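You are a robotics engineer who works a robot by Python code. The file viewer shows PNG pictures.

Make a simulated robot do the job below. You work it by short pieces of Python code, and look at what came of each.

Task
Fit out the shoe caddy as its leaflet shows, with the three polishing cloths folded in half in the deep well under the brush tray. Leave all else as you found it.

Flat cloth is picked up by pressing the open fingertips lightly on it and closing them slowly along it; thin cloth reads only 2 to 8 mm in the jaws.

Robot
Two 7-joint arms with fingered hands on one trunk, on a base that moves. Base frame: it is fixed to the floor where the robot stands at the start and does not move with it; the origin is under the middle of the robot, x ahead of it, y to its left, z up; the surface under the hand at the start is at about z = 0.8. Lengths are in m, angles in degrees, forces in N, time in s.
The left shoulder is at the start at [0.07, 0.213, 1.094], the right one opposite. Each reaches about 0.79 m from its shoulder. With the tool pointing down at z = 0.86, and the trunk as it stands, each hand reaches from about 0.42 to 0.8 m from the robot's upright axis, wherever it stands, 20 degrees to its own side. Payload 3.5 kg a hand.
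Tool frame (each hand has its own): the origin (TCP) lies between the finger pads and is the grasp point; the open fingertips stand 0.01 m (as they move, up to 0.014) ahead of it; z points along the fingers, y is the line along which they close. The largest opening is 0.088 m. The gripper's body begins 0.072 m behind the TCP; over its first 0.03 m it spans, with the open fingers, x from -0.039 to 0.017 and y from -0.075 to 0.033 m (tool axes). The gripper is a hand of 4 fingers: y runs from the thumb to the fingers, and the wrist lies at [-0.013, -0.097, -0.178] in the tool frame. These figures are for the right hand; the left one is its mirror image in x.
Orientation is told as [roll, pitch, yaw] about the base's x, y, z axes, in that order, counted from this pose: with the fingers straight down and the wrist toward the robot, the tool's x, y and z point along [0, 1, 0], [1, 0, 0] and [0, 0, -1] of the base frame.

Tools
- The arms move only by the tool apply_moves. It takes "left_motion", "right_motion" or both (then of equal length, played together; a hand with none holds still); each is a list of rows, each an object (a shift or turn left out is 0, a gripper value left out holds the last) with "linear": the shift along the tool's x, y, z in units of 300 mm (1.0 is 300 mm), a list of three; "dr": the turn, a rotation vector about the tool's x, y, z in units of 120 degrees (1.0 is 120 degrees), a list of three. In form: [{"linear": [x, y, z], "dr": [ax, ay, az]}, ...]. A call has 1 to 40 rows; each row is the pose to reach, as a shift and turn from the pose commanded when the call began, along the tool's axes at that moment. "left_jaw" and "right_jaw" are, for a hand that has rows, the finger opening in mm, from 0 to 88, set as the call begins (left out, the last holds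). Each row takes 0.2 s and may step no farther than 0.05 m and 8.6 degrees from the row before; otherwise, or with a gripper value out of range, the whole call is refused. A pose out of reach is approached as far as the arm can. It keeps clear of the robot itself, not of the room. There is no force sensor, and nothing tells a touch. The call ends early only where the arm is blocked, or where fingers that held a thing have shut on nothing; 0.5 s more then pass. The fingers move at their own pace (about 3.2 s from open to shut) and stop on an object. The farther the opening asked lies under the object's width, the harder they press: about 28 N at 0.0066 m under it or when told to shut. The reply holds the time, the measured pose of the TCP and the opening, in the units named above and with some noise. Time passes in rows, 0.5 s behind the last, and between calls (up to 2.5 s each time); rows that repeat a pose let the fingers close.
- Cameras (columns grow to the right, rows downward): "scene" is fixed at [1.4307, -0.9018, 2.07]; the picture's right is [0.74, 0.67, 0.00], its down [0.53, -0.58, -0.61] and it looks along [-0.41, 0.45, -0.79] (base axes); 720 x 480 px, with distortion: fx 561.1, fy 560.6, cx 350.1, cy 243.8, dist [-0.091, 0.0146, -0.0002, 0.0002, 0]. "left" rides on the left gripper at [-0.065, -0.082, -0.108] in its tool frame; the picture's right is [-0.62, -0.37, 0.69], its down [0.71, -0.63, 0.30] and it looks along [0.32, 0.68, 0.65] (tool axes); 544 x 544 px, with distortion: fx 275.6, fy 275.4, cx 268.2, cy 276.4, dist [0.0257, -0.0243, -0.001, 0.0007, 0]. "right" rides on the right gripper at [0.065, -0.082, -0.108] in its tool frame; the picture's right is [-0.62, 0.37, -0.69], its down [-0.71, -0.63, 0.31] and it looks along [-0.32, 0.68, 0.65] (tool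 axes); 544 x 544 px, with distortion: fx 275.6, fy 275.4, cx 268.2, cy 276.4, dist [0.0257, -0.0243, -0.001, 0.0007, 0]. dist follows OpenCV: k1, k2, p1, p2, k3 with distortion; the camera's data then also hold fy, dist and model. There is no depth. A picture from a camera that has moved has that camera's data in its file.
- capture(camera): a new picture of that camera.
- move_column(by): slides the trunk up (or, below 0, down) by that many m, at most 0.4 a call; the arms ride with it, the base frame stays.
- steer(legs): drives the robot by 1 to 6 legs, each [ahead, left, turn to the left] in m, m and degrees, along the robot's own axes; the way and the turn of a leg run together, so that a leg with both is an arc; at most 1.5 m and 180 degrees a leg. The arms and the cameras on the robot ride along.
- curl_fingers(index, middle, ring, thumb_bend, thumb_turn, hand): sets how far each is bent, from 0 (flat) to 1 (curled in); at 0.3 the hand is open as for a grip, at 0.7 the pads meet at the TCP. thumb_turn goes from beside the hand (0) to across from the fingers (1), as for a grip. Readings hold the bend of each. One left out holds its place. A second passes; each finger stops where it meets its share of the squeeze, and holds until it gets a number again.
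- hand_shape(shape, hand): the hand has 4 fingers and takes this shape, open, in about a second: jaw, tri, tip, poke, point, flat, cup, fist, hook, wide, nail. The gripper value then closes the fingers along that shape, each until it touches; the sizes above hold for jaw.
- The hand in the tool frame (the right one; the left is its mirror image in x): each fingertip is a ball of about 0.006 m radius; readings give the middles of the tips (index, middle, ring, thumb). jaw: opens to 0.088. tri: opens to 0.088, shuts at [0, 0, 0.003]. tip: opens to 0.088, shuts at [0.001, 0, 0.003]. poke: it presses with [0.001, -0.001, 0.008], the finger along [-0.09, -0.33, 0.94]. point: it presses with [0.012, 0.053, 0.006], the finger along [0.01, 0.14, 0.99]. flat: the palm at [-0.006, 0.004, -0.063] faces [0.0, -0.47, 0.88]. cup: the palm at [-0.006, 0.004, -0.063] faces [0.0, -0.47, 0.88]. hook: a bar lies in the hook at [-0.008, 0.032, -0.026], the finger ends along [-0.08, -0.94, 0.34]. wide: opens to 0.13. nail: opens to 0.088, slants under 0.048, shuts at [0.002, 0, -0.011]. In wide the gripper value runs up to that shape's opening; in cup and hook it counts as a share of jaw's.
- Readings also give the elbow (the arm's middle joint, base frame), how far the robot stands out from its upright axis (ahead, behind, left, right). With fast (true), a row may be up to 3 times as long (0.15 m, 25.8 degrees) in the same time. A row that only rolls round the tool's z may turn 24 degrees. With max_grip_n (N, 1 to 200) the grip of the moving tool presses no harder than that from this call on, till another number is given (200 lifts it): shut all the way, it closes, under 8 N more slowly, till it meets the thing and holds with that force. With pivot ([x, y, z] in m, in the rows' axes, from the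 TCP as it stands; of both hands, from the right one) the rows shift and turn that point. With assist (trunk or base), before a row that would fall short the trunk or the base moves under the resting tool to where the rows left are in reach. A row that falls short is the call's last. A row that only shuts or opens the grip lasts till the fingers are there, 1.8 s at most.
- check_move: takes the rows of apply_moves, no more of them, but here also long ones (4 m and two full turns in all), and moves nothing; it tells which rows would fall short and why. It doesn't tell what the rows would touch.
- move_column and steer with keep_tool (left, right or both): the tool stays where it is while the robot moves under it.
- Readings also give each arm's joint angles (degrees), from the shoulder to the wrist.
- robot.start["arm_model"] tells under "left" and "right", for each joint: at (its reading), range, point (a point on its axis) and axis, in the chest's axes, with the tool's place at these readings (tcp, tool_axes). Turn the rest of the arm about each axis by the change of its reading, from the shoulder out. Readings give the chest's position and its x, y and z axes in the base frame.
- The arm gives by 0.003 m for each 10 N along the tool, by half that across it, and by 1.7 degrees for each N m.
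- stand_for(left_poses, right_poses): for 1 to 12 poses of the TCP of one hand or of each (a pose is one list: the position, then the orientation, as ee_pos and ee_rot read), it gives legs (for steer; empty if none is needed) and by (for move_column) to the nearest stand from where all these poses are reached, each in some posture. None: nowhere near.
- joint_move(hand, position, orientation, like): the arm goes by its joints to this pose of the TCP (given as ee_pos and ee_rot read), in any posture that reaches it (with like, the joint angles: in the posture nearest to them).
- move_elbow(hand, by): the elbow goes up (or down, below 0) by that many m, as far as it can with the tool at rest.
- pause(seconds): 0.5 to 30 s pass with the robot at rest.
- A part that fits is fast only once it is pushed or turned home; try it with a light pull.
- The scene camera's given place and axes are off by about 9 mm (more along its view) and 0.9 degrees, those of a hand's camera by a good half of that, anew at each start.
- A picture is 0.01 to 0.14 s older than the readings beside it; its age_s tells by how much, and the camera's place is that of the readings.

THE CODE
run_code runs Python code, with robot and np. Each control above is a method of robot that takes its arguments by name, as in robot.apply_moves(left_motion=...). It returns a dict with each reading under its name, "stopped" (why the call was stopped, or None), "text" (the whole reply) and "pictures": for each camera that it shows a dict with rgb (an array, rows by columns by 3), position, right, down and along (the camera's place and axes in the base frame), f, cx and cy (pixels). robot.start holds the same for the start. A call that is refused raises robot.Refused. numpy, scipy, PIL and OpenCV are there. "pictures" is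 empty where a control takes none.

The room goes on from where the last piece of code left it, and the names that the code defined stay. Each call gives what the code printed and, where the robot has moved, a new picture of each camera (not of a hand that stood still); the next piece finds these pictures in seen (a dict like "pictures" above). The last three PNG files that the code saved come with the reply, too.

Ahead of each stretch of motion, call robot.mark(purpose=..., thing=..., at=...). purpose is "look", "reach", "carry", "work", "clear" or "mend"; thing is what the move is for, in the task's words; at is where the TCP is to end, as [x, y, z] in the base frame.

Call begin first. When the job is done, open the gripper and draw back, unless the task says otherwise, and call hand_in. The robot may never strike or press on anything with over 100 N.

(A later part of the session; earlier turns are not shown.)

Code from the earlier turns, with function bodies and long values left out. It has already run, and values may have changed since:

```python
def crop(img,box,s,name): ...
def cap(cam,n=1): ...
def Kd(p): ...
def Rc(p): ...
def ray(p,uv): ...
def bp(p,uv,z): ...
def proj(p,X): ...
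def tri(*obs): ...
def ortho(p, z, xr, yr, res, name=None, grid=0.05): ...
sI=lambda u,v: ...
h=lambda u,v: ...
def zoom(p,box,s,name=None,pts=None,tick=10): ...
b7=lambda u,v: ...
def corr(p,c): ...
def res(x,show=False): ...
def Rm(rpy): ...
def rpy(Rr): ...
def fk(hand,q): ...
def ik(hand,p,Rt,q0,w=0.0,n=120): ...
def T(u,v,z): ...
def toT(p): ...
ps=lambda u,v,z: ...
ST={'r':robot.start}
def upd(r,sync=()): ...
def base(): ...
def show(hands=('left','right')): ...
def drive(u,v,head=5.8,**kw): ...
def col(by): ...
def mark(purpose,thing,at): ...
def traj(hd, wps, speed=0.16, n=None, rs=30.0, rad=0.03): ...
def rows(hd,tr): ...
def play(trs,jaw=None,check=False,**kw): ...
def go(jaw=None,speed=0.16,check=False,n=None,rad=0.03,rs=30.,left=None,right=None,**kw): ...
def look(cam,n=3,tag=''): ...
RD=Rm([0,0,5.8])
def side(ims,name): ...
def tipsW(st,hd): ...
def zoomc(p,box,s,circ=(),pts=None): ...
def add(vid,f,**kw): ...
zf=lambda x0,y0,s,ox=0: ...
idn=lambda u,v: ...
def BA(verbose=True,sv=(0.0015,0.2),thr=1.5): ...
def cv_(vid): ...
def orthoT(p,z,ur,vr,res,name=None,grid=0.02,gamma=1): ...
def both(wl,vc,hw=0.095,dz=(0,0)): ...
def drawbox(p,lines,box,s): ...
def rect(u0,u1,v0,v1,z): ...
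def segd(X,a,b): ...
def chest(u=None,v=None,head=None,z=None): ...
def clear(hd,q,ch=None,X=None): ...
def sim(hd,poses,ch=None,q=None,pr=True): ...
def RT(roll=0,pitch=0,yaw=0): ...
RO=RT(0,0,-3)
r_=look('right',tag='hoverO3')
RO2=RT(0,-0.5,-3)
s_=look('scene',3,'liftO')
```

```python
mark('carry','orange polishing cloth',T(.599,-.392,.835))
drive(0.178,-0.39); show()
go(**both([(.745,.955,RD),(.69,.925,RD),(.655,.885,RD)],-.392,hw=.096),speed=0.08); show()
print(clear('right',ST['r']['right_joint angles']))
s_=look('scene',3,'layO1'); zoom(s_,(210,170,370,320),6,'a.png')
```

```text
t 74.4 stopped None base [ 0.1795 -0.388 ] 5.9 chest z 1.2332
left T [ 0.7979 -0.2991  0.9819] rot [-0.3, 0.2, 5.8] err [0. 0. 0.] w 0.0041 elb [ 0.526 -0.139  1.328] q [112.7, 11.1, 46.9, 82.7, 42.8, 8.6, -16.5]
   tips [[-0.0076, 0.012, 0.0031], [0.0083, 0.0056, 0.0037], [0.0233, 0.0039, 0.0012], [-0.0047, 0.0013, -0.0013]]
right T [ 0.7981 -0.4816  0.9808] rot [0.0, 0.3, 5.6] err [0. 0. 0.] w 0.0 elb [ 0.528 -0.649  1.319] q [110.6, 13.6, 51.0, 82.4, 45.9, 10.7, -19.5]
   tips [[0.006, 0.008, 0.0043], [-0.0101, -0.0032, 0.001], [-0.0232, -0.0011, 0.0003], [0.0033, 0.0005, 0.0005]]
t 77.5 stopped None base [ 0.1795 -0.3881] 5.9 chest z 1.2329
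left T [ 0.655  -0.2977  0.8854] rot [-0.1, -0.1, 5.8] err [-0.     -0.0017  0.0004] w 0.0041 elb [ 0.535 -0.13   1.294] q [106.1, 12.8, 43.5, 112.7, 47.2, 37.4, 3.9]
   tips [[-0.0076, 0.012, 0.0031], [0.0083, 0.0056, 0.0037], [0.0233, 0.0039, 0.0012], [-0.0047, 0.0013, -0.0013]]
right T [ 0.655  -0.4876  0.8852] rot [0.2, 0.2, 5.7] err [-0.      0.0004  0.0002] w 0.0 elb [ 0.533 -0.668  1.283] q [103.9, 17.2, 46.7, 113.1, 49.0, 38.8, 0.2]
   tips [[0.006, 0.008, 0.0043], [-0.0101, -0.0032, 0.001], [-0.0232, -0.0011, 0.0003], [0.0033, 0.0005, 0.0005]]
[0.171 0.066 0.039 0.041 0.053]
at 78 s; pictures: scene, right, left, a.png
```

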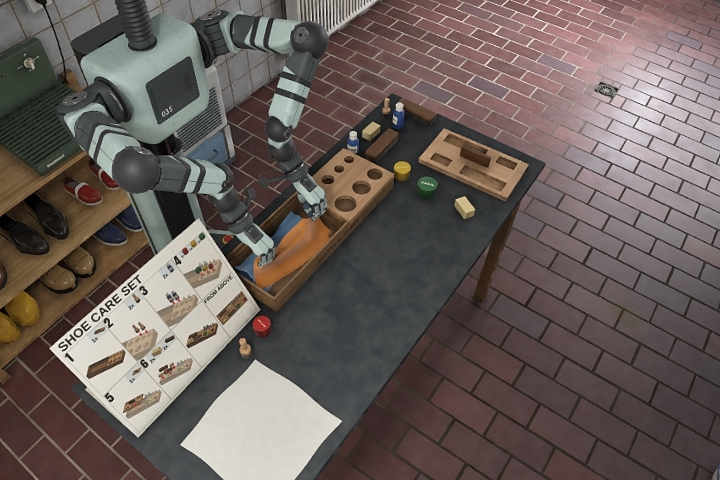

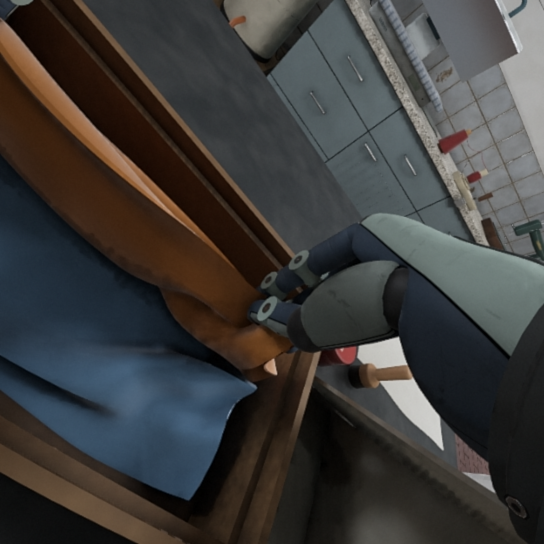

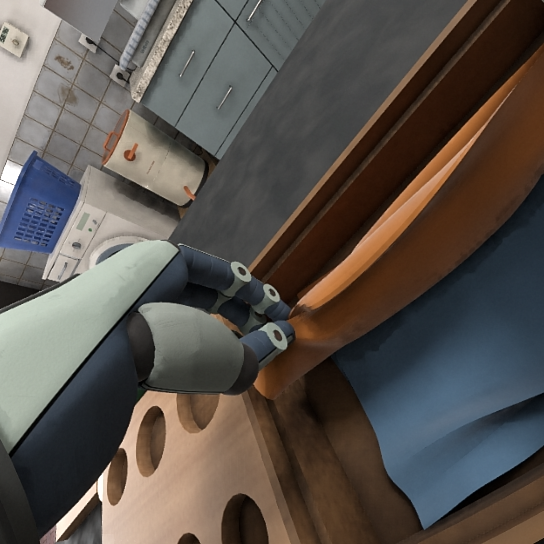

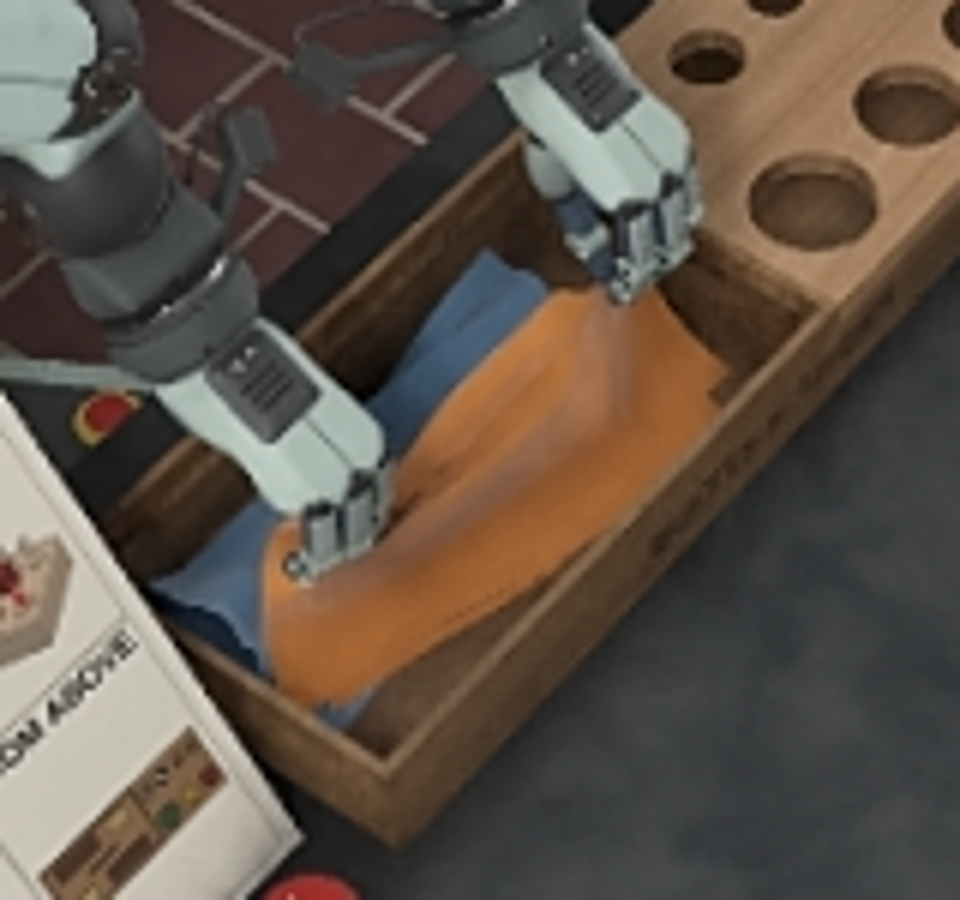

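```python
go(**both([(.635,.858,RD),(.615,.834,RD)],-.392,hw=.096,dz=(-.003,.003)),speed=0.05); show()
s_=look('scene',3,'layO2'); a=zoom(s_,(220,180,360,320),5)
mark('clear','orange polishing cloth',T(.62,-.392,.87))
go(**both([(.618,.835,RD)],-.392,hw=.096,dz=(-.003,.003)),jaw=40,n=5)
go(**both([(.619,.868,RD)],-.392,hw=.096),speed=0.04); show()
s_=look('scene',3,'layO3'); side([a,zoom(s_,(220,180,360,320),5)],'a.png')
```

```text
t 79.8 stopped None base [ 0.1795 -0.3881] 5.9 chest z 1.2329
left T [ 0.6148 -0.2974  0.8315] rot [-0.1, -0.1, 5.8] err [-0.0002 -0.0014  0.0005] w 0.0041 elb [ 0.542 -0.146  1.25 ] q [97.5, 9.4, 40.0, 113.4, 46.7, 47.3, 8.5]
   tips [[-0.0076, 0.012, 0.0031], [0.0083, 0.0056, 0.0037], [0.0233, 0.0039, 0.0012], [-0.0047, 0.0013, -0.0013]]
right T [ 0.6146 -0.4878  0.8367] rot [0.2, 0.2, 5.8] err [-0.0004  0.0002 -0.0003] w 0.0 elb [ 0.539 -0.655  1.245] q [96.4, 14.3, 43.2, 114.7, 48.1, 48.3, 4.6]
   tips [[0.006, 0.008, 0.0043], [-0.0101, -0.0032, 0.001], [-0.0232, -0.0011, 0.0003], [0.0033, 0.0005, 0.0005]]
t 83.7 stopped None base [ 0.1795 -0.3881] 5.9 chest z 1.2329
left T [ 0.6187 -0.2963  0.8681] rot [0.0, 0.0, 5.8] err [-0.0003 -0.0003  0.0001] w 0.0408 elb [ 0.538 -0.141  1.281] q [103.5, 10.5, 42.4, 117.8, 50.9, 43.5, 11.7]
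   tips [[-0.0046, 0.0269, 0.0027], [0.0089, 0.026, 0.0033], [0.0227, 0.0268, 0.0003], [0.0001, -0.0262, 0.0023]]
right T [ 0.6188 -0.4891  0.8676] rot [0.1, 0.2, 5.7] err [-0.0002 -0.0011 -0.0004] w 0.0394 elb [ 0.537 -0.662  1.268] q [100.8, 15.7, 45.9, 118.2, 52.9, 45.2, 7.3]
   tips [[0.005, 0.0259, 0.0033], [-0.0094, 0.0255, 0.0027], [-0.0233, 0.0255, 0.0], [-0.0001, -0.0272, 0.003]]
at 84 s; pictures: scene, right, left, a.png
```

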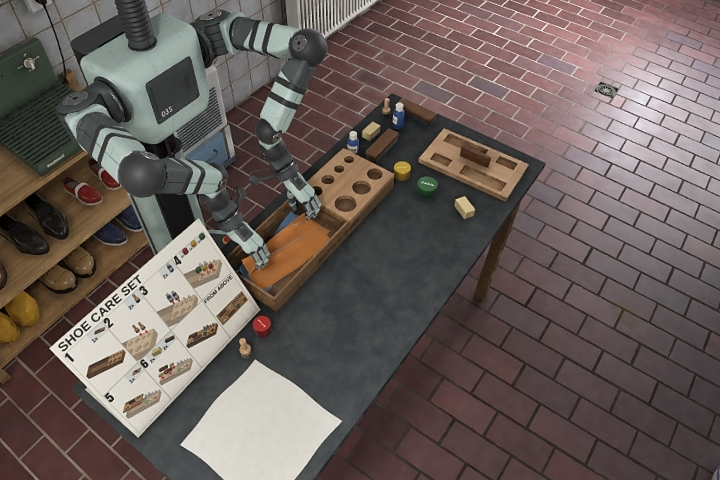

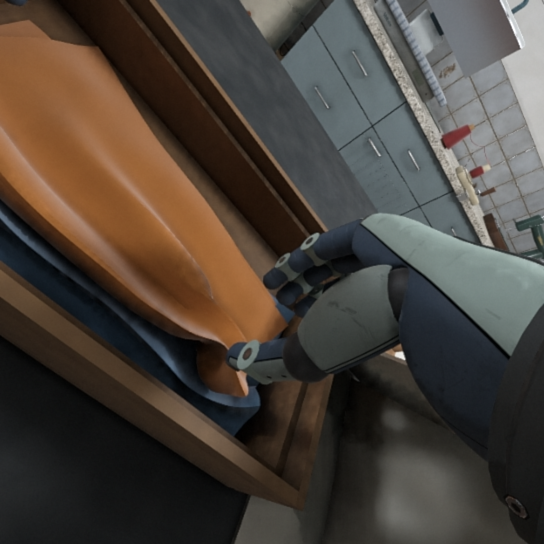

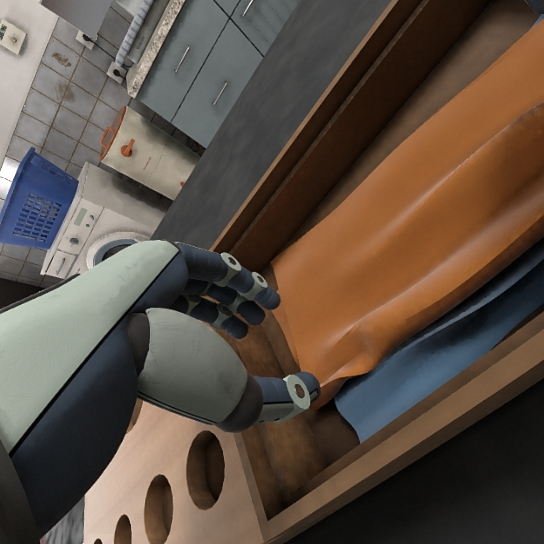

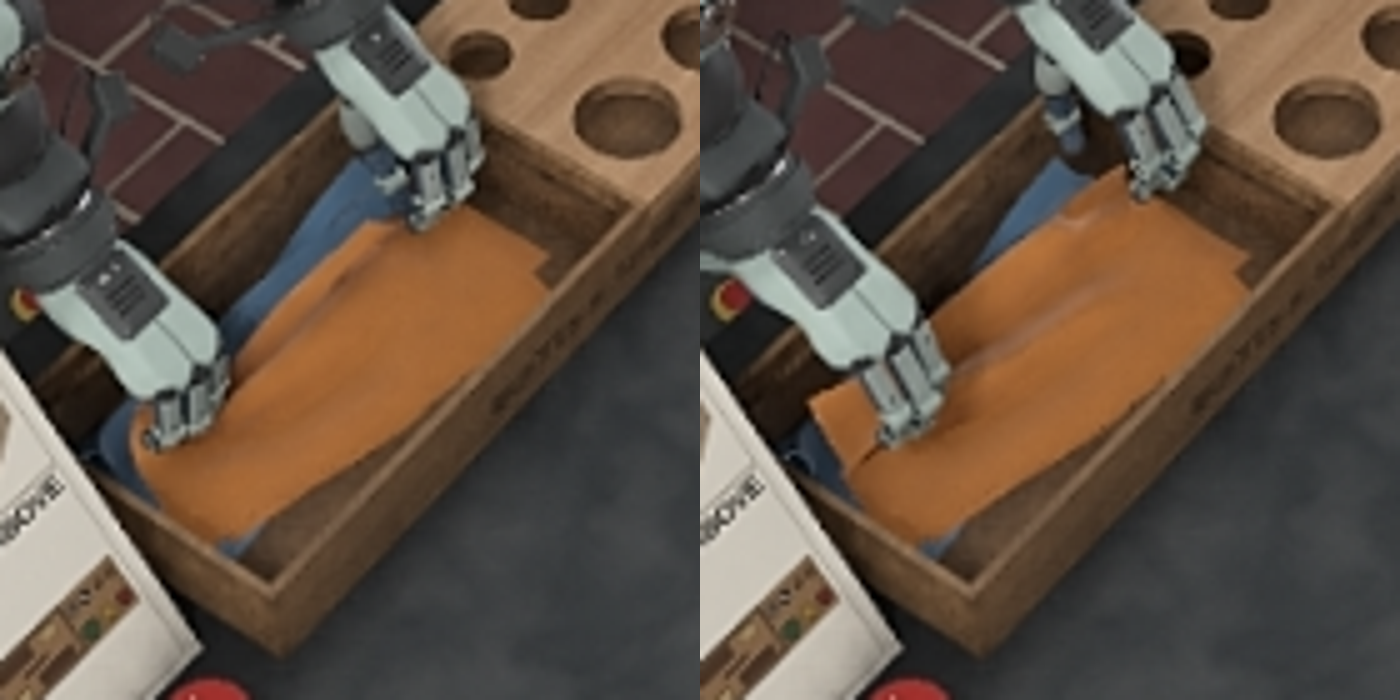

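```python
go(**both([(.622,.90,RD),(.68,.97,RD)],-.392,hw=.096),speed=0.1); show()
s_=look('scene',4,'laidO'); r_=look('right',tag='laidO'); l=look('left',tag='laidO')
side([orthoT(l,.812,(.53,.77),(-.58,-.22),.0005,gamma=.7),orthoT(r_,.812,(.53,.77),(-.58,-.22),.0005,gamma=.7)],'a.png')
side([orthoT(s_,.812,(.53,.77),(-.58,-.22),.0005,gamma=.7),zoom(s_,(235,205,335,305),8)],'b.png')
def gam(p,g=.7):
    q=dict(p); q['rgb']=np.clip(255*(p['rgb']/255.)**g,0,255).astype(np.uint8); return q
side([zoom(gam(l),(290,200,544,544),3),zoom(gam(r_),(0,200,270,544),3)],'c.png')
```

```text
t 85.7 stopped None base [ 0.1795 -0.3881] 5.9 chest z 1.2339
left T [ 0.6807 -0.2965  0.9696] rot [0.0, 0.0, 5.8] err [ 0.0007 -0.0005 -0.0004] w 0.0408 elb [ 0.512 -0.112  1.352] q [117.8, 16.5, 48.8, 114.1, 51.6, 25.1, 2.1]
   tips [[-0.0046, 0.0269, 0.0027], [0.0089, 0.026, 0.0033], [0.0227, 0.0268, 0.0003], [0.0001, -0.0262, 0.0023]]
right T [ 0.6802 -0.4893  0.9704] rot [0.0, 0.2, 5.7] err [ 0.0002 -0.0013  0.0004] w 0.0394 elb [ 0.514 -0.684  1.339] q [115.1, 20.8, 52.8, 114.5, 55.3, 26.5, -0.7]
   tips [[0.005, 0.0259, 0.0033], [-0.0094, 0.0255, 0.0027], [-0.0233, 0.0255, 0.0], [-0.0001, -0.0272, 0.003]]
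at 86 s; pictures: scene, right, left, a.png, b.png, c.png
```

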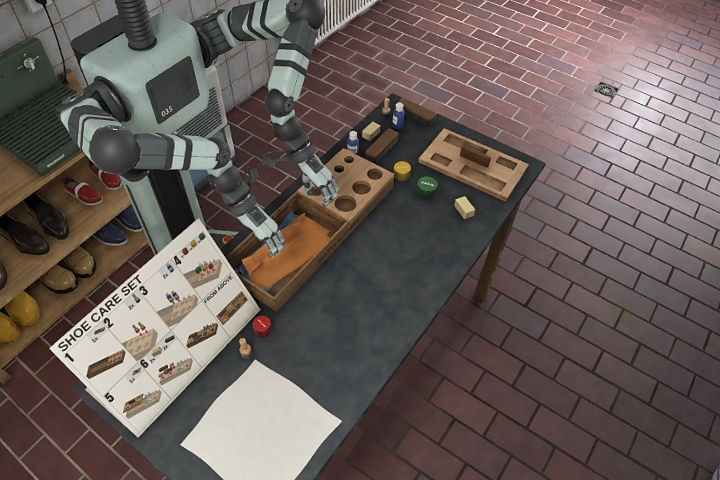

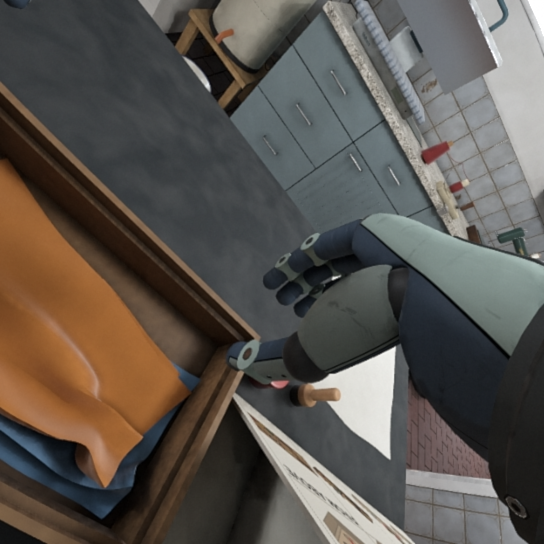

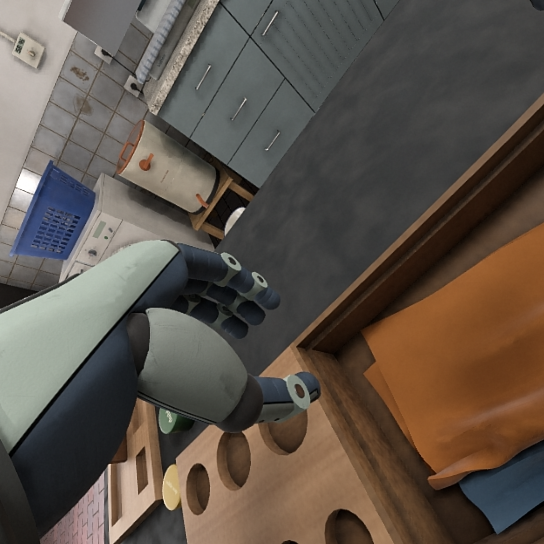

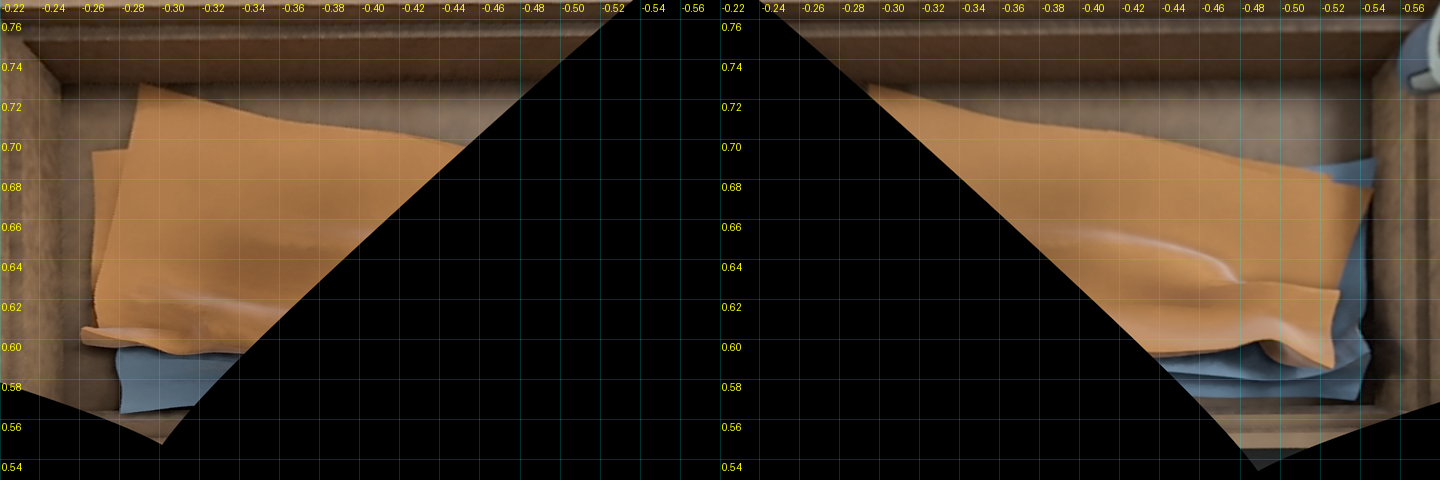

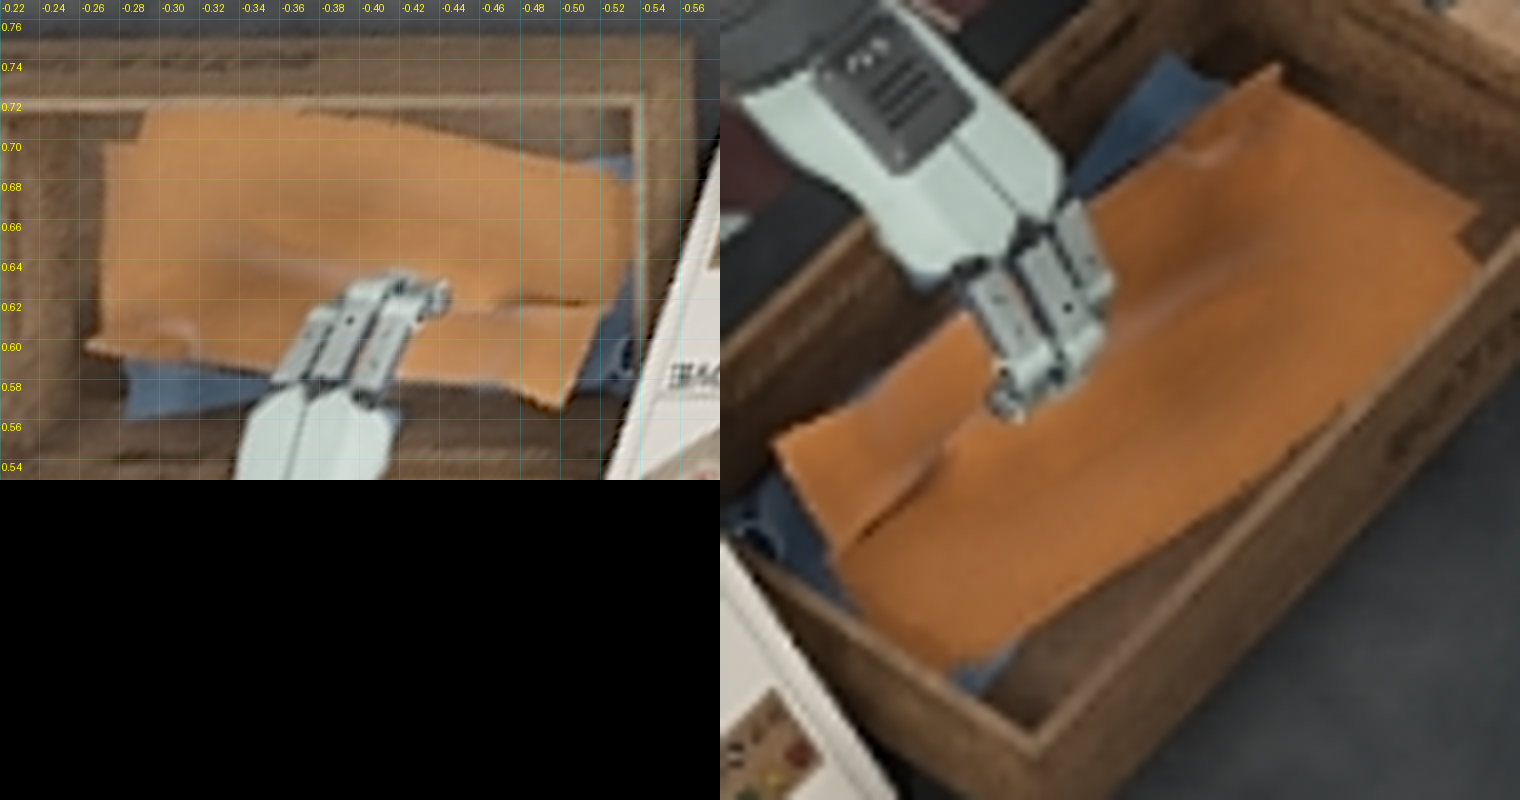

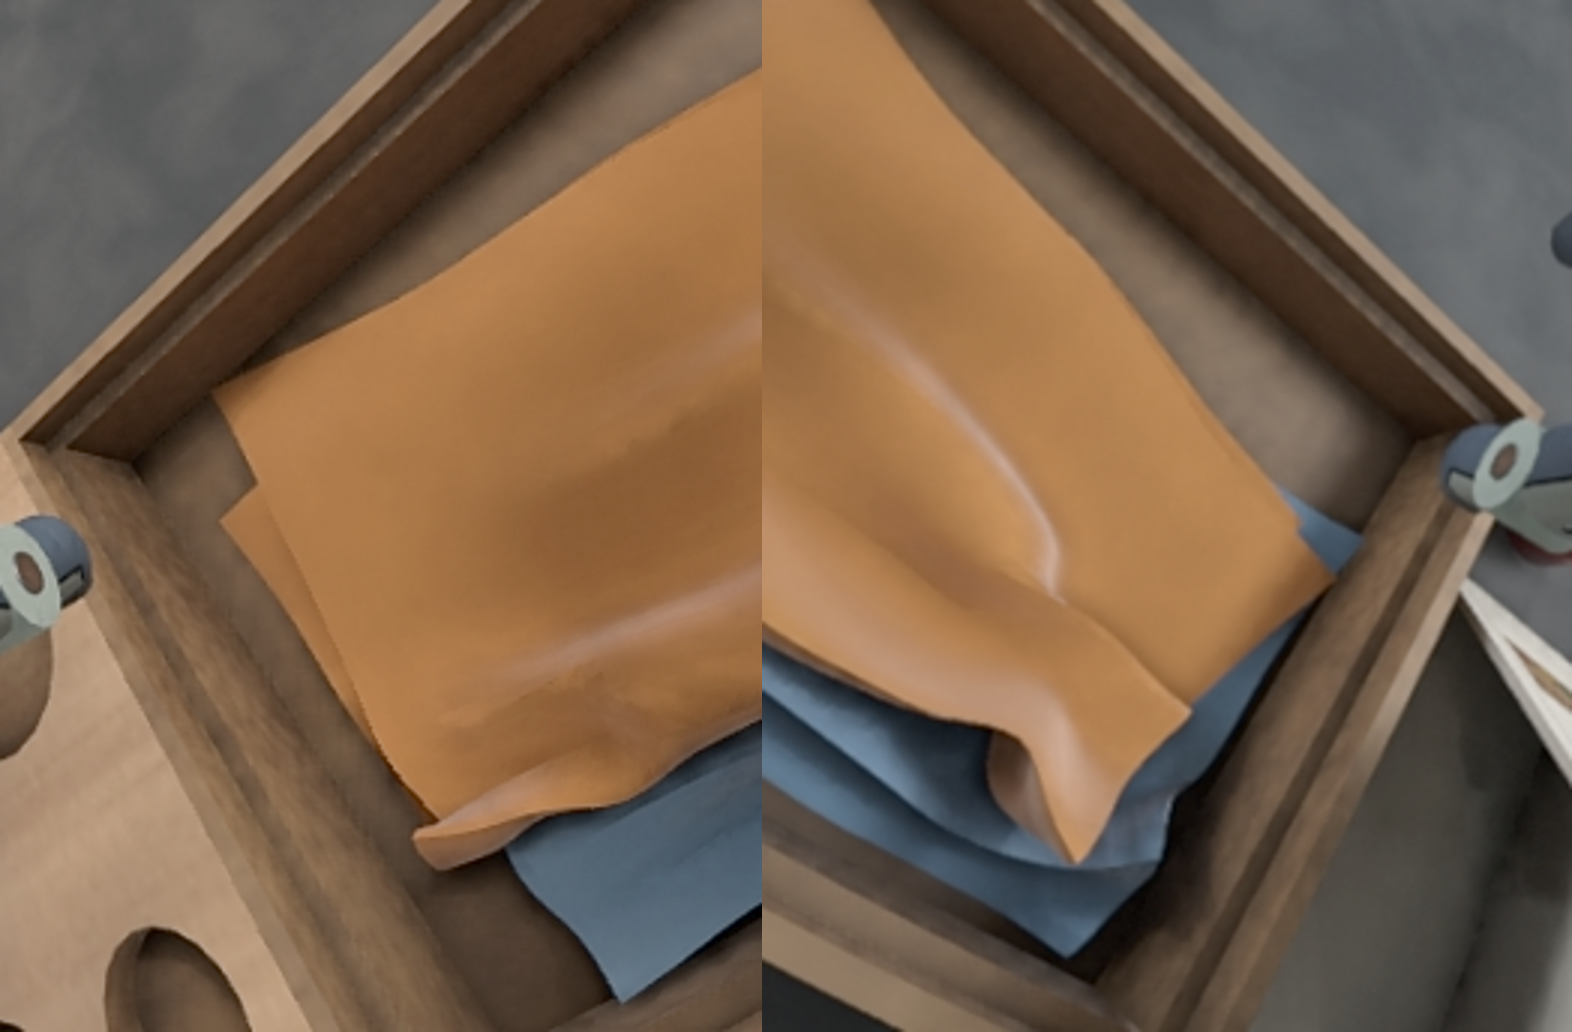

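```python
fr=zf(0,200,3,762); fl=zf(290,200,3); fs=zf(235,205,8,720)
for n,p,a,b in(('r tip',r_,fr(1075,862),fs(775,440)),('r pleat',r_,fr(1190,712),fs(838,560)),('r corner top',r_,fr(1335,578),fs(945,672)),('l tip',l,fl(412,832),fs(1277,63)),('l low',l,fl(219,521),fs(1481,210)),('blue nl',l,fl(622,1002),fs(1170,50))):
    X,e=tri((p,a),(s_,b)); print(n,toT(X),e)
print('l top',toT(bp(l,fl(213,393),.805)),'r low',toT(bp(r_,fr(1298,527),.808)))
```

```text
r tip [ 0.5866 -0.5133  0.8444] [0.0, 0.0]
r pleat [ 0.6233 -0.5262  0.8204] [0.0003, 0.0003]
r corner top [ 0.6769 -0.54    0.8178] [0.0046, 0.0046]
l tip [ 0.6061 -0.2699  0.8274] [0.0025, 0.0025]
l low [ 0.6957 -0.2657  0.8054] [0.0024, 0.0024]
blue nl [ 0.5634 -0.2822  0.8149] [0.0014, 0.0014]
l top [ 0.7309 -0.2881  0.805 ] r low [ 0.6821 -0.5269  0.808 ]
at 86 s; pictures: none, as the robot has not moved
```

```python
mark('mend','orange polishing cloth',T(.64,-.40,.825))
upd(robot.curl_fingers(hand='left',index=0.9,middle=0.9,ring=0.5,thumb_bend=0.35)); show(('left',))
RL=RT(3,12,0); RR=RT(-2,0,0)
tipL=np.array(ST['r']['left_fingertips'])[2]
tl=lambda u,v,z:T(u,v,z)-RL@tipL
print(toT(tl(.683,-.273,.84)),toT(tl(.683,-.273,.84)+np.array(ST['r']['left_fingertips'])@RL.T))
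wl=[(tl(.683,-.276,.89),RL),(tl(.683,-.273,.83),RL)]; wr=[(T(.64,-.495,.91),RR),(T(.628,-.497,.85),RR)]
sim('right',wr+[(T(.628,-.497,.823),RR),(T(.643,-.497,.823),RR)])
print(go(left=wl,right=wr,check=True))
```

```text
t 87.0 stopped None base [ 0.1795 -0.3881] 5.9 chest z 1.2338
left T [ 0.6803 -0.2963  0.9698] rot [0.0, -0.1, 5.8] err [ 0.0003 -0.0003 -0.0002] w 0.0228 elb [ 0.512 -0.112  1.352] q [117.8, 16.6, 48.7, 114.2, 51.6, 25.1, 2.1]
   tips [[-0.0033, -0.0117, -0.0131], [0.007, -0.0127, -0.0217], [0.0225, 0.0287, 0.0003], [0.0028, -0.0454, 0.0024]]
[ 0.6547 -0.2955  0.8451] [[ 0.646  -0.2995  0.8602]
 [ 0.6469 -0.2896  0.8693]
 [ 0.683  -0.273   0.84  ]
 [ 0.6099 -0.2926  0.8523]]
right [ 0.64  -0.495  0.91 ] e 0.0 [107.  17.  48. 118.  56.  38.   6.] elb [ 0.53 -0.67  1.3 ] clr [0.189 0.089 0.044 0.041 0.049]
right [ 0.628 -0.497  0.85 ] e 0.0 [ 98.  15.  44. 114.  50.  45.   3.] elb [ 0.54 -0.66  1.25] clr [0.144 0.043 0.041 0.048 0.056]
right [ 0.628 -0.497  0.823] e 0.0 [ 94.  14.  42. 110.  46.  47.  -0.] elb [ 0.54 -0.66  1.23] clr [0.123 0.024 0.039 0.054 0.063]
right [ 0.643 -0.497  0.823] e 0.0 [ 95.  14.  42. 107.  43.  45.  -4.] elb [ 0.54 -0.66  1.24] clr [0.125 0.021 0.036 0.048 0.057]
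every row is in reach
left fingertips at the last pose, as now bent (base frame): [[0.673, -0.234, 0.85], [0.674, -0.222, 0.859], [0.707, -0.203, 0.83], [0.637, -0.23, 0.842]]
right fingertips at the last pose, as now bent (base frame): [[0.701, -0.424, 0.847], [0.702, -0.438, 0.847], [0.704, -0.452, 0.851], [0.649, -0.434, 0.847]]
at 87 s; pictures: scene, left
```

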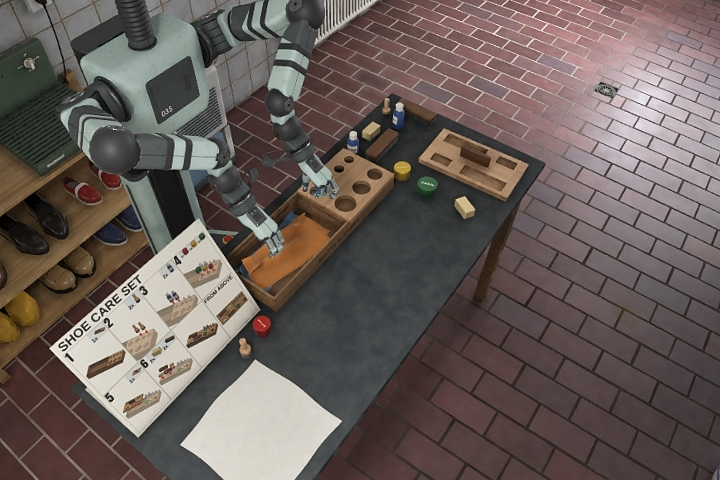

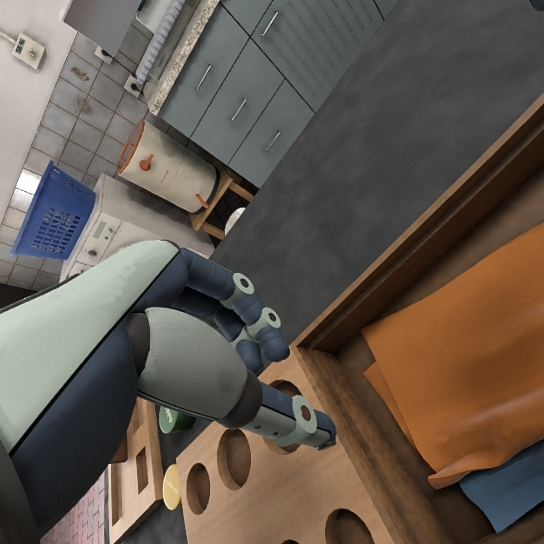

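```python
upd(robot.curl_fingers(hand='left',thumb_turn=0.45)); print(ST['r']['left_fingertips'])
RL=RT(3,5,0); tipL=np.array(ST['r']['left_fingertips'])[2]
X=toT(tl(.683,-.273,.812)+np.array(ST['r']['left_fingertips'])@RL.T); print(X)
if X[3,2]>0.832:
    wl=[(tl(.683,-.277,.89),RL),(tl(.683,-.274,.826),RL)]
    go(left=wl,right=wr,jaw={'right':30},speed=0.08); show()
    l=look('left',tag='mendO'); X=tipsW(ST['r'],'left')[2]
    zoomc(gam(l),(190,230,400,420),5,[(proj(l,X),8,(0,255,0,255)),(proj(l,X*[1,1,0]+[0,0,.806]),2,(255,0,255,255))]).save('a.png')
```

```text
[[-0.0045, -0.0146, -0.0311], [0.0075, -0.0119, -0.0327], [0.0225, 0.0287, 0.0003], [-0.0487, -0.0451, -0.0097]]
[[ 0.6425 -0.3016  0.8456]
 [ 0.6454 -0.2897  0.8476]
 [ 0.683  -0.273   0.812 ]
 [ 0.61   -0.3446  0.8247]]
at 88 s; pictures: scene, left
```

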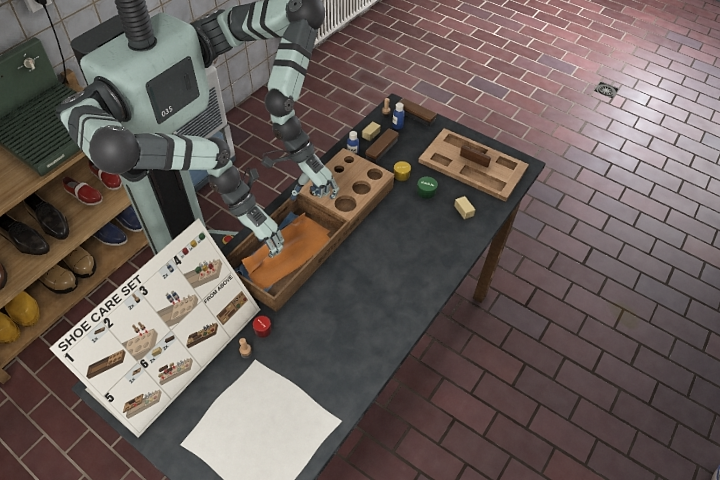

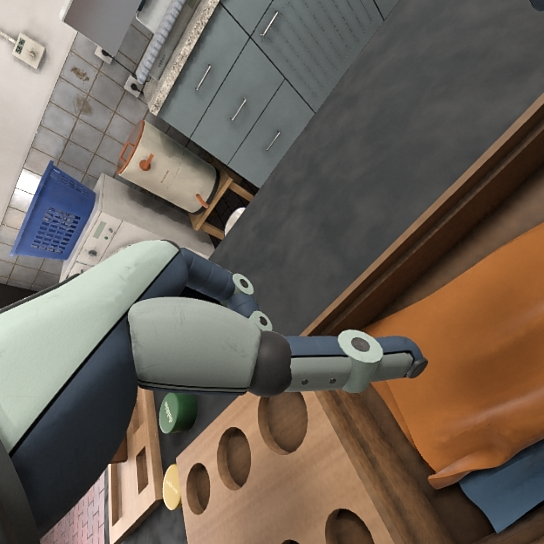

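```python
RL=RT(-2,10,0); print(toT(tl(.683,-.273,.812)+np.array(ST['r']['left_fingertips'])@RL.T))
wl=[(tl(.681,-.277,.89),RL),(tl(.681,-.273,.835),RL),(tl(.681,-.2725,.8125),RL)]
wr=[(T(.64,-.495,.91),RR),(T(.628,-.497,.85),RR),(T(.628,-.497,.8245),RR)]
go(left=wl,right=wr,jaw={'right':30},speed=0.06); show(); print(toT(tipsW(ST['r'],'left')[2]),toT(tipsW(ST['r'],'right')))
s_=look('scene',3,'mendO'); zoom(s_,(220,180,360,320),7,'a.png')
```

```text
[[ 0.646  -0.2989  0.8514]
 [ 0.6488 -0.2868  0.852 ]
 [ 0.683  -0.273   0.812 ]
 [ 0.6125 -0.3438  0.8371]]
t 92.2 stopped None base [ 0.1795 -0.3881] 5.9 chest z 1.2323
left T [ 0.6537 -0.2957  0.8206] rot [-1.7, 9.6, 5.6] err [ 0.0007 -0.0007  0.002 ] w 0.0529 elb [ 0.539 -0.124  1.248] q [97.2, 13.7, 41.6, 100.4, 37.7, 27.8, -7.6]
   tips [[-0.004, -0.0128, -0.0326], [0.0075, -0.0119, -0.0327], [0.0232, 0.0273, -0.0005], [-0.0654, -0.0409, -0.0206]]
right T [ 0.6285 -0.4981  0.824 ] rot [-2.1, -0.1, 5.8] err [ 0.0005 -0.0011 -0.0005] w 0.0316 elb [ 0.54  -0.654  1.237] q [95.1, 14.1, 42.0, 110.5, 46.5, 47.2, 0.7]
   tips [[0.0046, 0.0204, 0.0034], [-0.0096, 0.0204, 0.0025], [-0.023, 0.0218, 0.0], [-0.0002, -0.0229, 0.0012]]
[ 0.6806 -0.2726  0.8159] [[ 0.6489 -0.4936  0.8205]
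 [ 0.6489 -0.5077  0.8219]
 [ 0.6503 -0.521   0.8249]
 [ 0.6056 -0.4983  0.8228]]
at 92 s; pictures: scene, right, left, a.png
```

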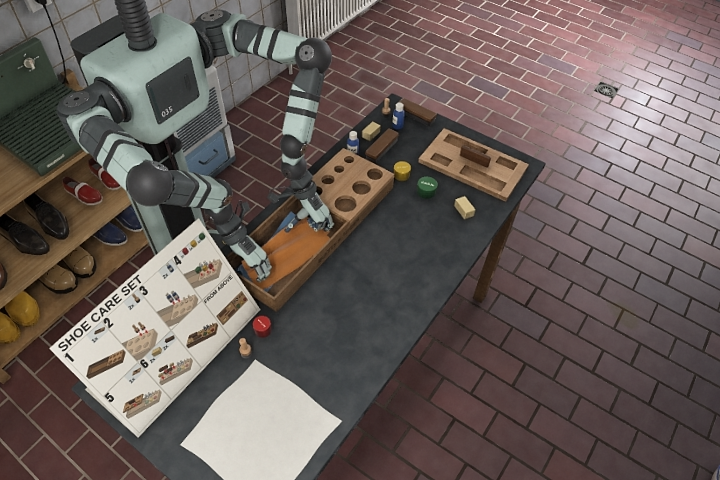

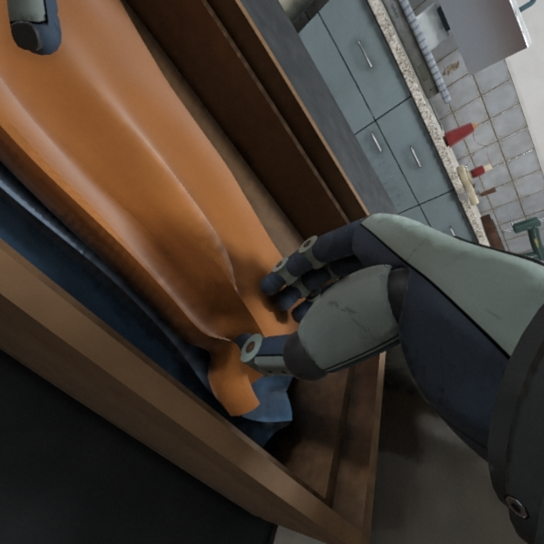

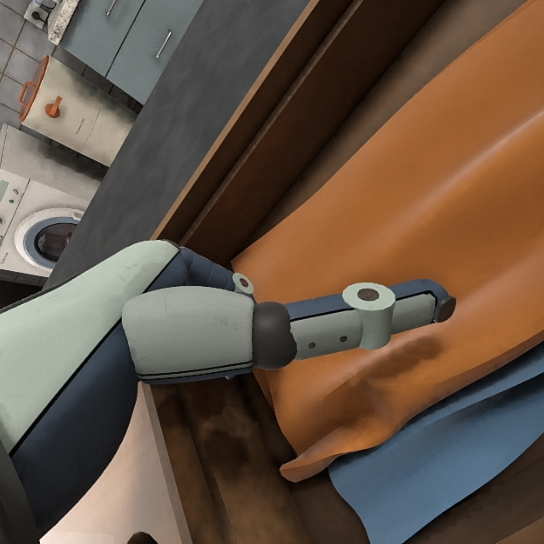

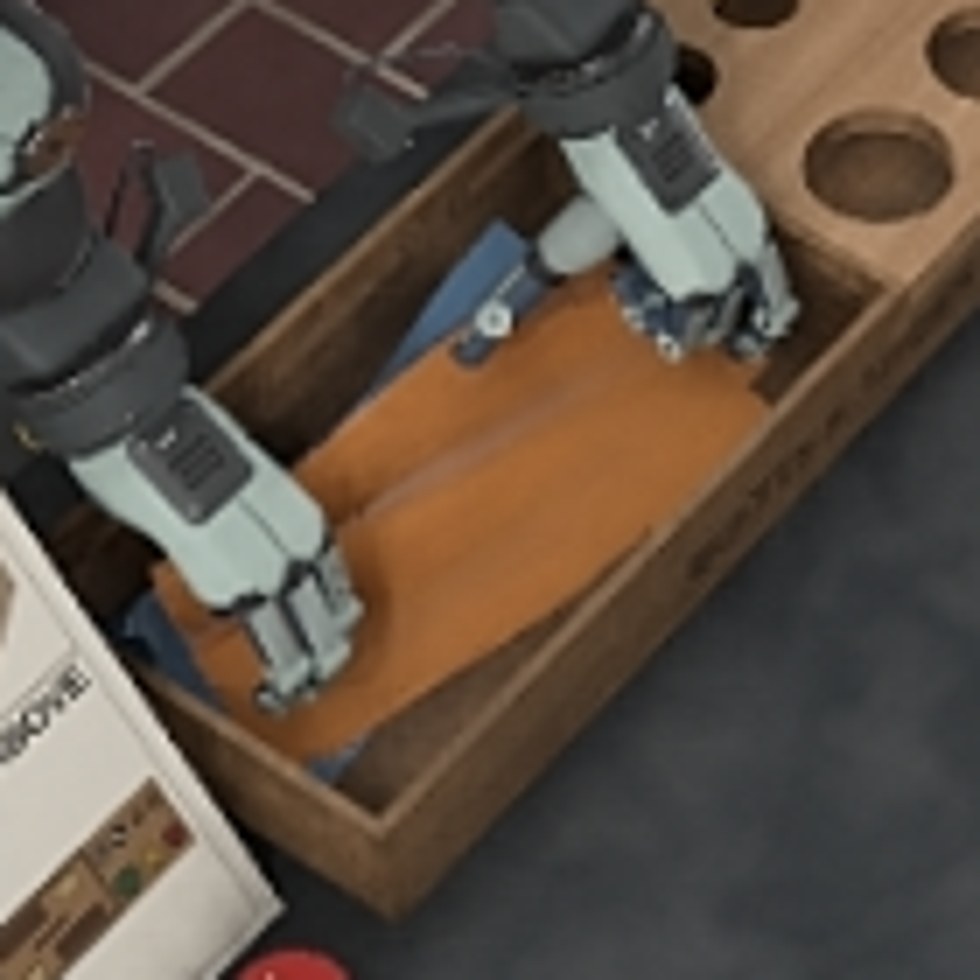

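```python
RR=RT(-1,-1.5,0)
go(right=[(T(.627,-.497,.8185),RR)],n=3); show(('right',))
go(left=[(tl(.709,-.275,.8125),RL)],right=[(T(.640,-.497,.8175),RR)],jaw={'right':76},n=10); show(); print(toT(tipsW(ST['r'],'left')[2]),toT(tipsW(ST['r'],'right')))
s_=look('scene',3,'mendO'); zoom(s_,(220,180,360,320),7,'a.png')
```

```text
t 93.3 stopped None base [ 0.1795 -0.3881] 5.9 chest z 1.2324
right T [ 0.6273 -0.4972  0.8218] rot [-0.9, -1.3, 5.8] err [ 0.0003 -0.0002  0.0033] w 0.0303 elb [ 0.539 -0.658  1.234] q [94.6, 14.7, 41.0, 111.0, 43.7, 49.6, -0.4]
   tips [[0.0046, 0.0204, 0.0034], [-0.0096, 0.0204, 0.0025], [-0.023, 0.0218, 0.0], [-0.001, -0.0212, 0.0028]]
t 95.8 stopped None base [ 0.1794 -0.3881] 5.9 chest z 1.2323
left T [ 0.6769 -0.2985  0.8204] rot [-1.8, 9.9, 5.8] err [-0.004  -0.0011  0.0018] w 0.0529 elb [ 0.541 -0.131  1.244] q [96.5, 12.3, 41.7, 93.8, 36.4, 22.9, -10.2]
   tips [[-0.004, -0.0128, -0.0326], [0.0075, -0.0119, -0.0327], [0.0232, 0.0273, -0.0005], [-0.0654, -0.0409, -0.0206]]
right T [ 0.64   -0.4972  0.8202] rot [-0.9, -1.5, 5.7] err [ 0.     -0.0002  0.0027] w 0.0214 elb [ 0.539 -0.657  1.234] q [94.7, 14.5, 40.4, 108.2, 41.0, 47.6, -3.1]
   tips [[0.0042, 0.0159, 0.0034], [-0.009, 0.0166, 0.0033], [-0.0232, 0.0191, -0.0007], [0.0008, -0.0091, 0.0]]
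[ 0.7038 -0.2753  0.8155] [[ 0.656  -0.4931  0.8172]
 [ 0.6567 -0.5063  0.8175]
 [ 0.6591 -0.5204  0.8218]
 [ 0.6309 -0.4964  0.8199]]
at 96 s; pictures: scene, right, left, a.png
```

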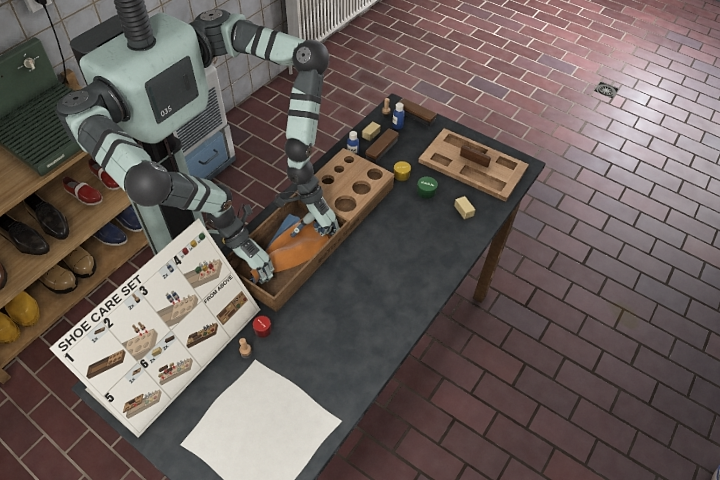

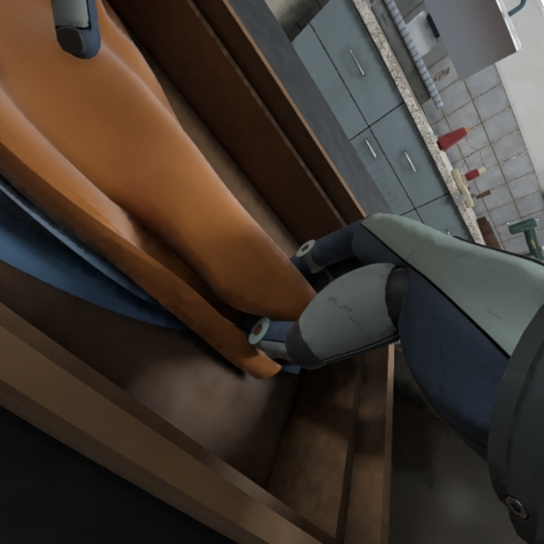

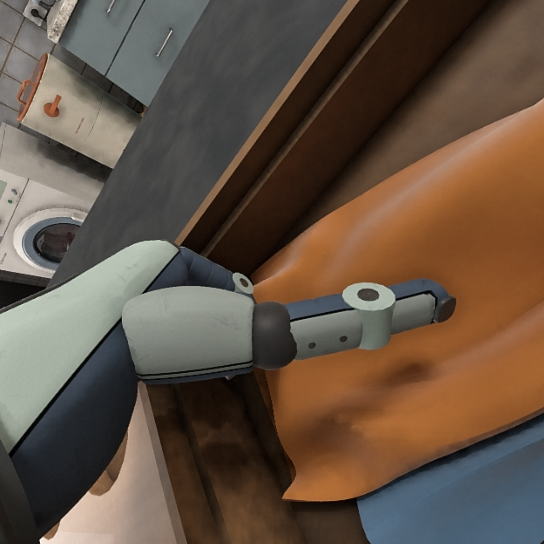

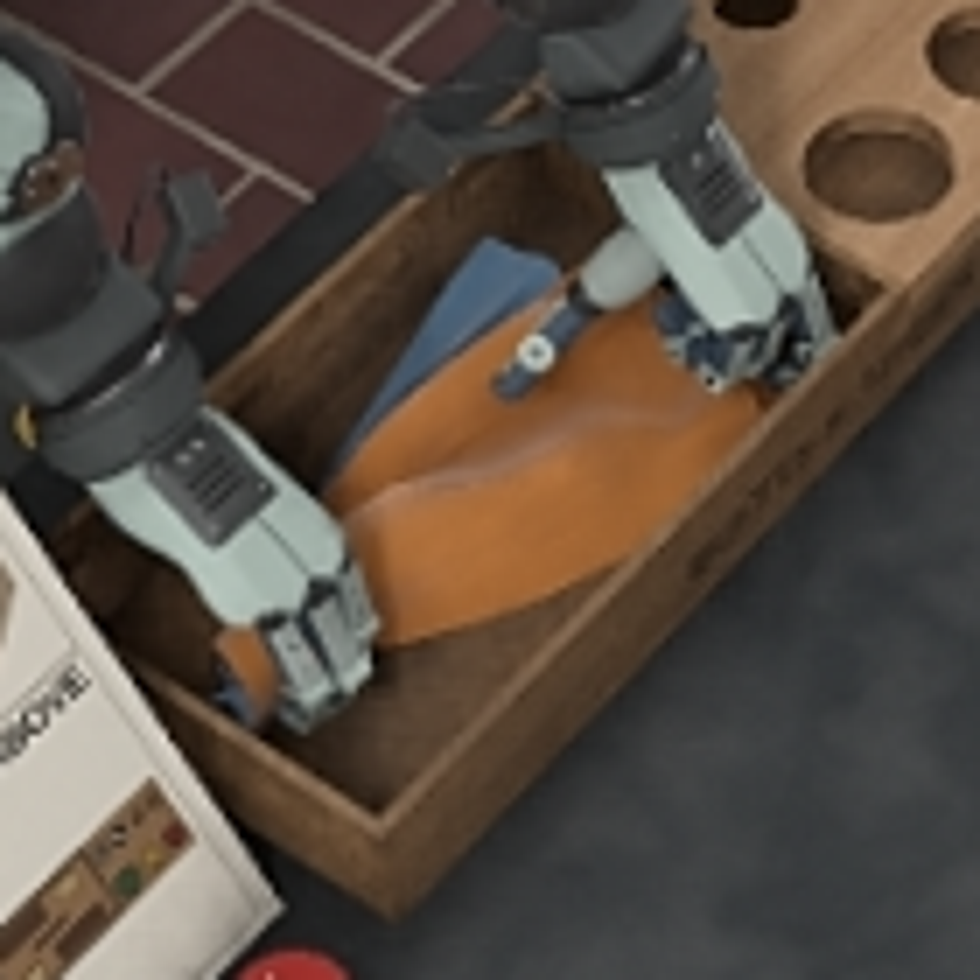

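```python
print(ST['r']['text'])
r_=look('right',tag='bunch'); zoom(gam(r_),(120,180,420,420),5,'a.png'); zoom(s_,(235,240,305,305),14,'b.png')
```

```text
clock: 95.8
left_ee_pos: [0.7036, -0.2286, 0.8204]
left_ee_rot: [-1.8, 9.9, 5.8]
left_grip_width: 0.0529
left_shape: fingers
left_bend: [0.9, 0.9, 0.52, 0.34, 0.47]
left_fingertips: [[-0.004, -0.0128, -0.0326], [0.0075, -0.0119, -0.0327], [0.0232, 0.0273, -0.0005], [-0.0654, -0.0409, -0.0206]]
left_joint angles: [96.5, 12.3, 41.7, 93.8, 36.4, 22.9, -10.2]
left_elbow: [0.5511, -0.0759, 1.2439]
right_ee_pos: [0.687, -0.43, 0.8202]
right_ee_rot: [-0.9, -1.5, 5.7]
right_grip_width: 0.0214
right_shape: jaw
right_bend: [0.6, 0.6, 0.57, 0.63, 1.0]
right_fingertips: [[0.0042, 0.0159, 0.0034], [-0.009, 0.0166, 0.0033], [-0.0232, 0.0191, -0.0007], [0.0008, -0.0091, 0.0]]
right_joint angles: [94.7, 14.5, 40.4, 108.2, 41.0, 47.6, -3.1]
right_elbow: [0.6028, -0.5989, 1.234]
left joints allow a turn about the tool's z of: [120.0, -70.0]
right joints allow a turn about the tool's z of: [70.0, -230.0]
trunk travel left (down, up): [-0.796, 0.044]
robot x, y, heading: [0.2177, -0.368, 5.9]
stands out: [0.56, 0.26, 0.33, 0.34]
chest position: [0.2177, -0.3689, 1.2323]
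chest axes: [[0.9947, 0.1026, -0.001], [-0.1026, 0.9947, 0.0001], [0.001, 0.0, 1.0]]
at 96 s; pictures: a.png, b.png
```

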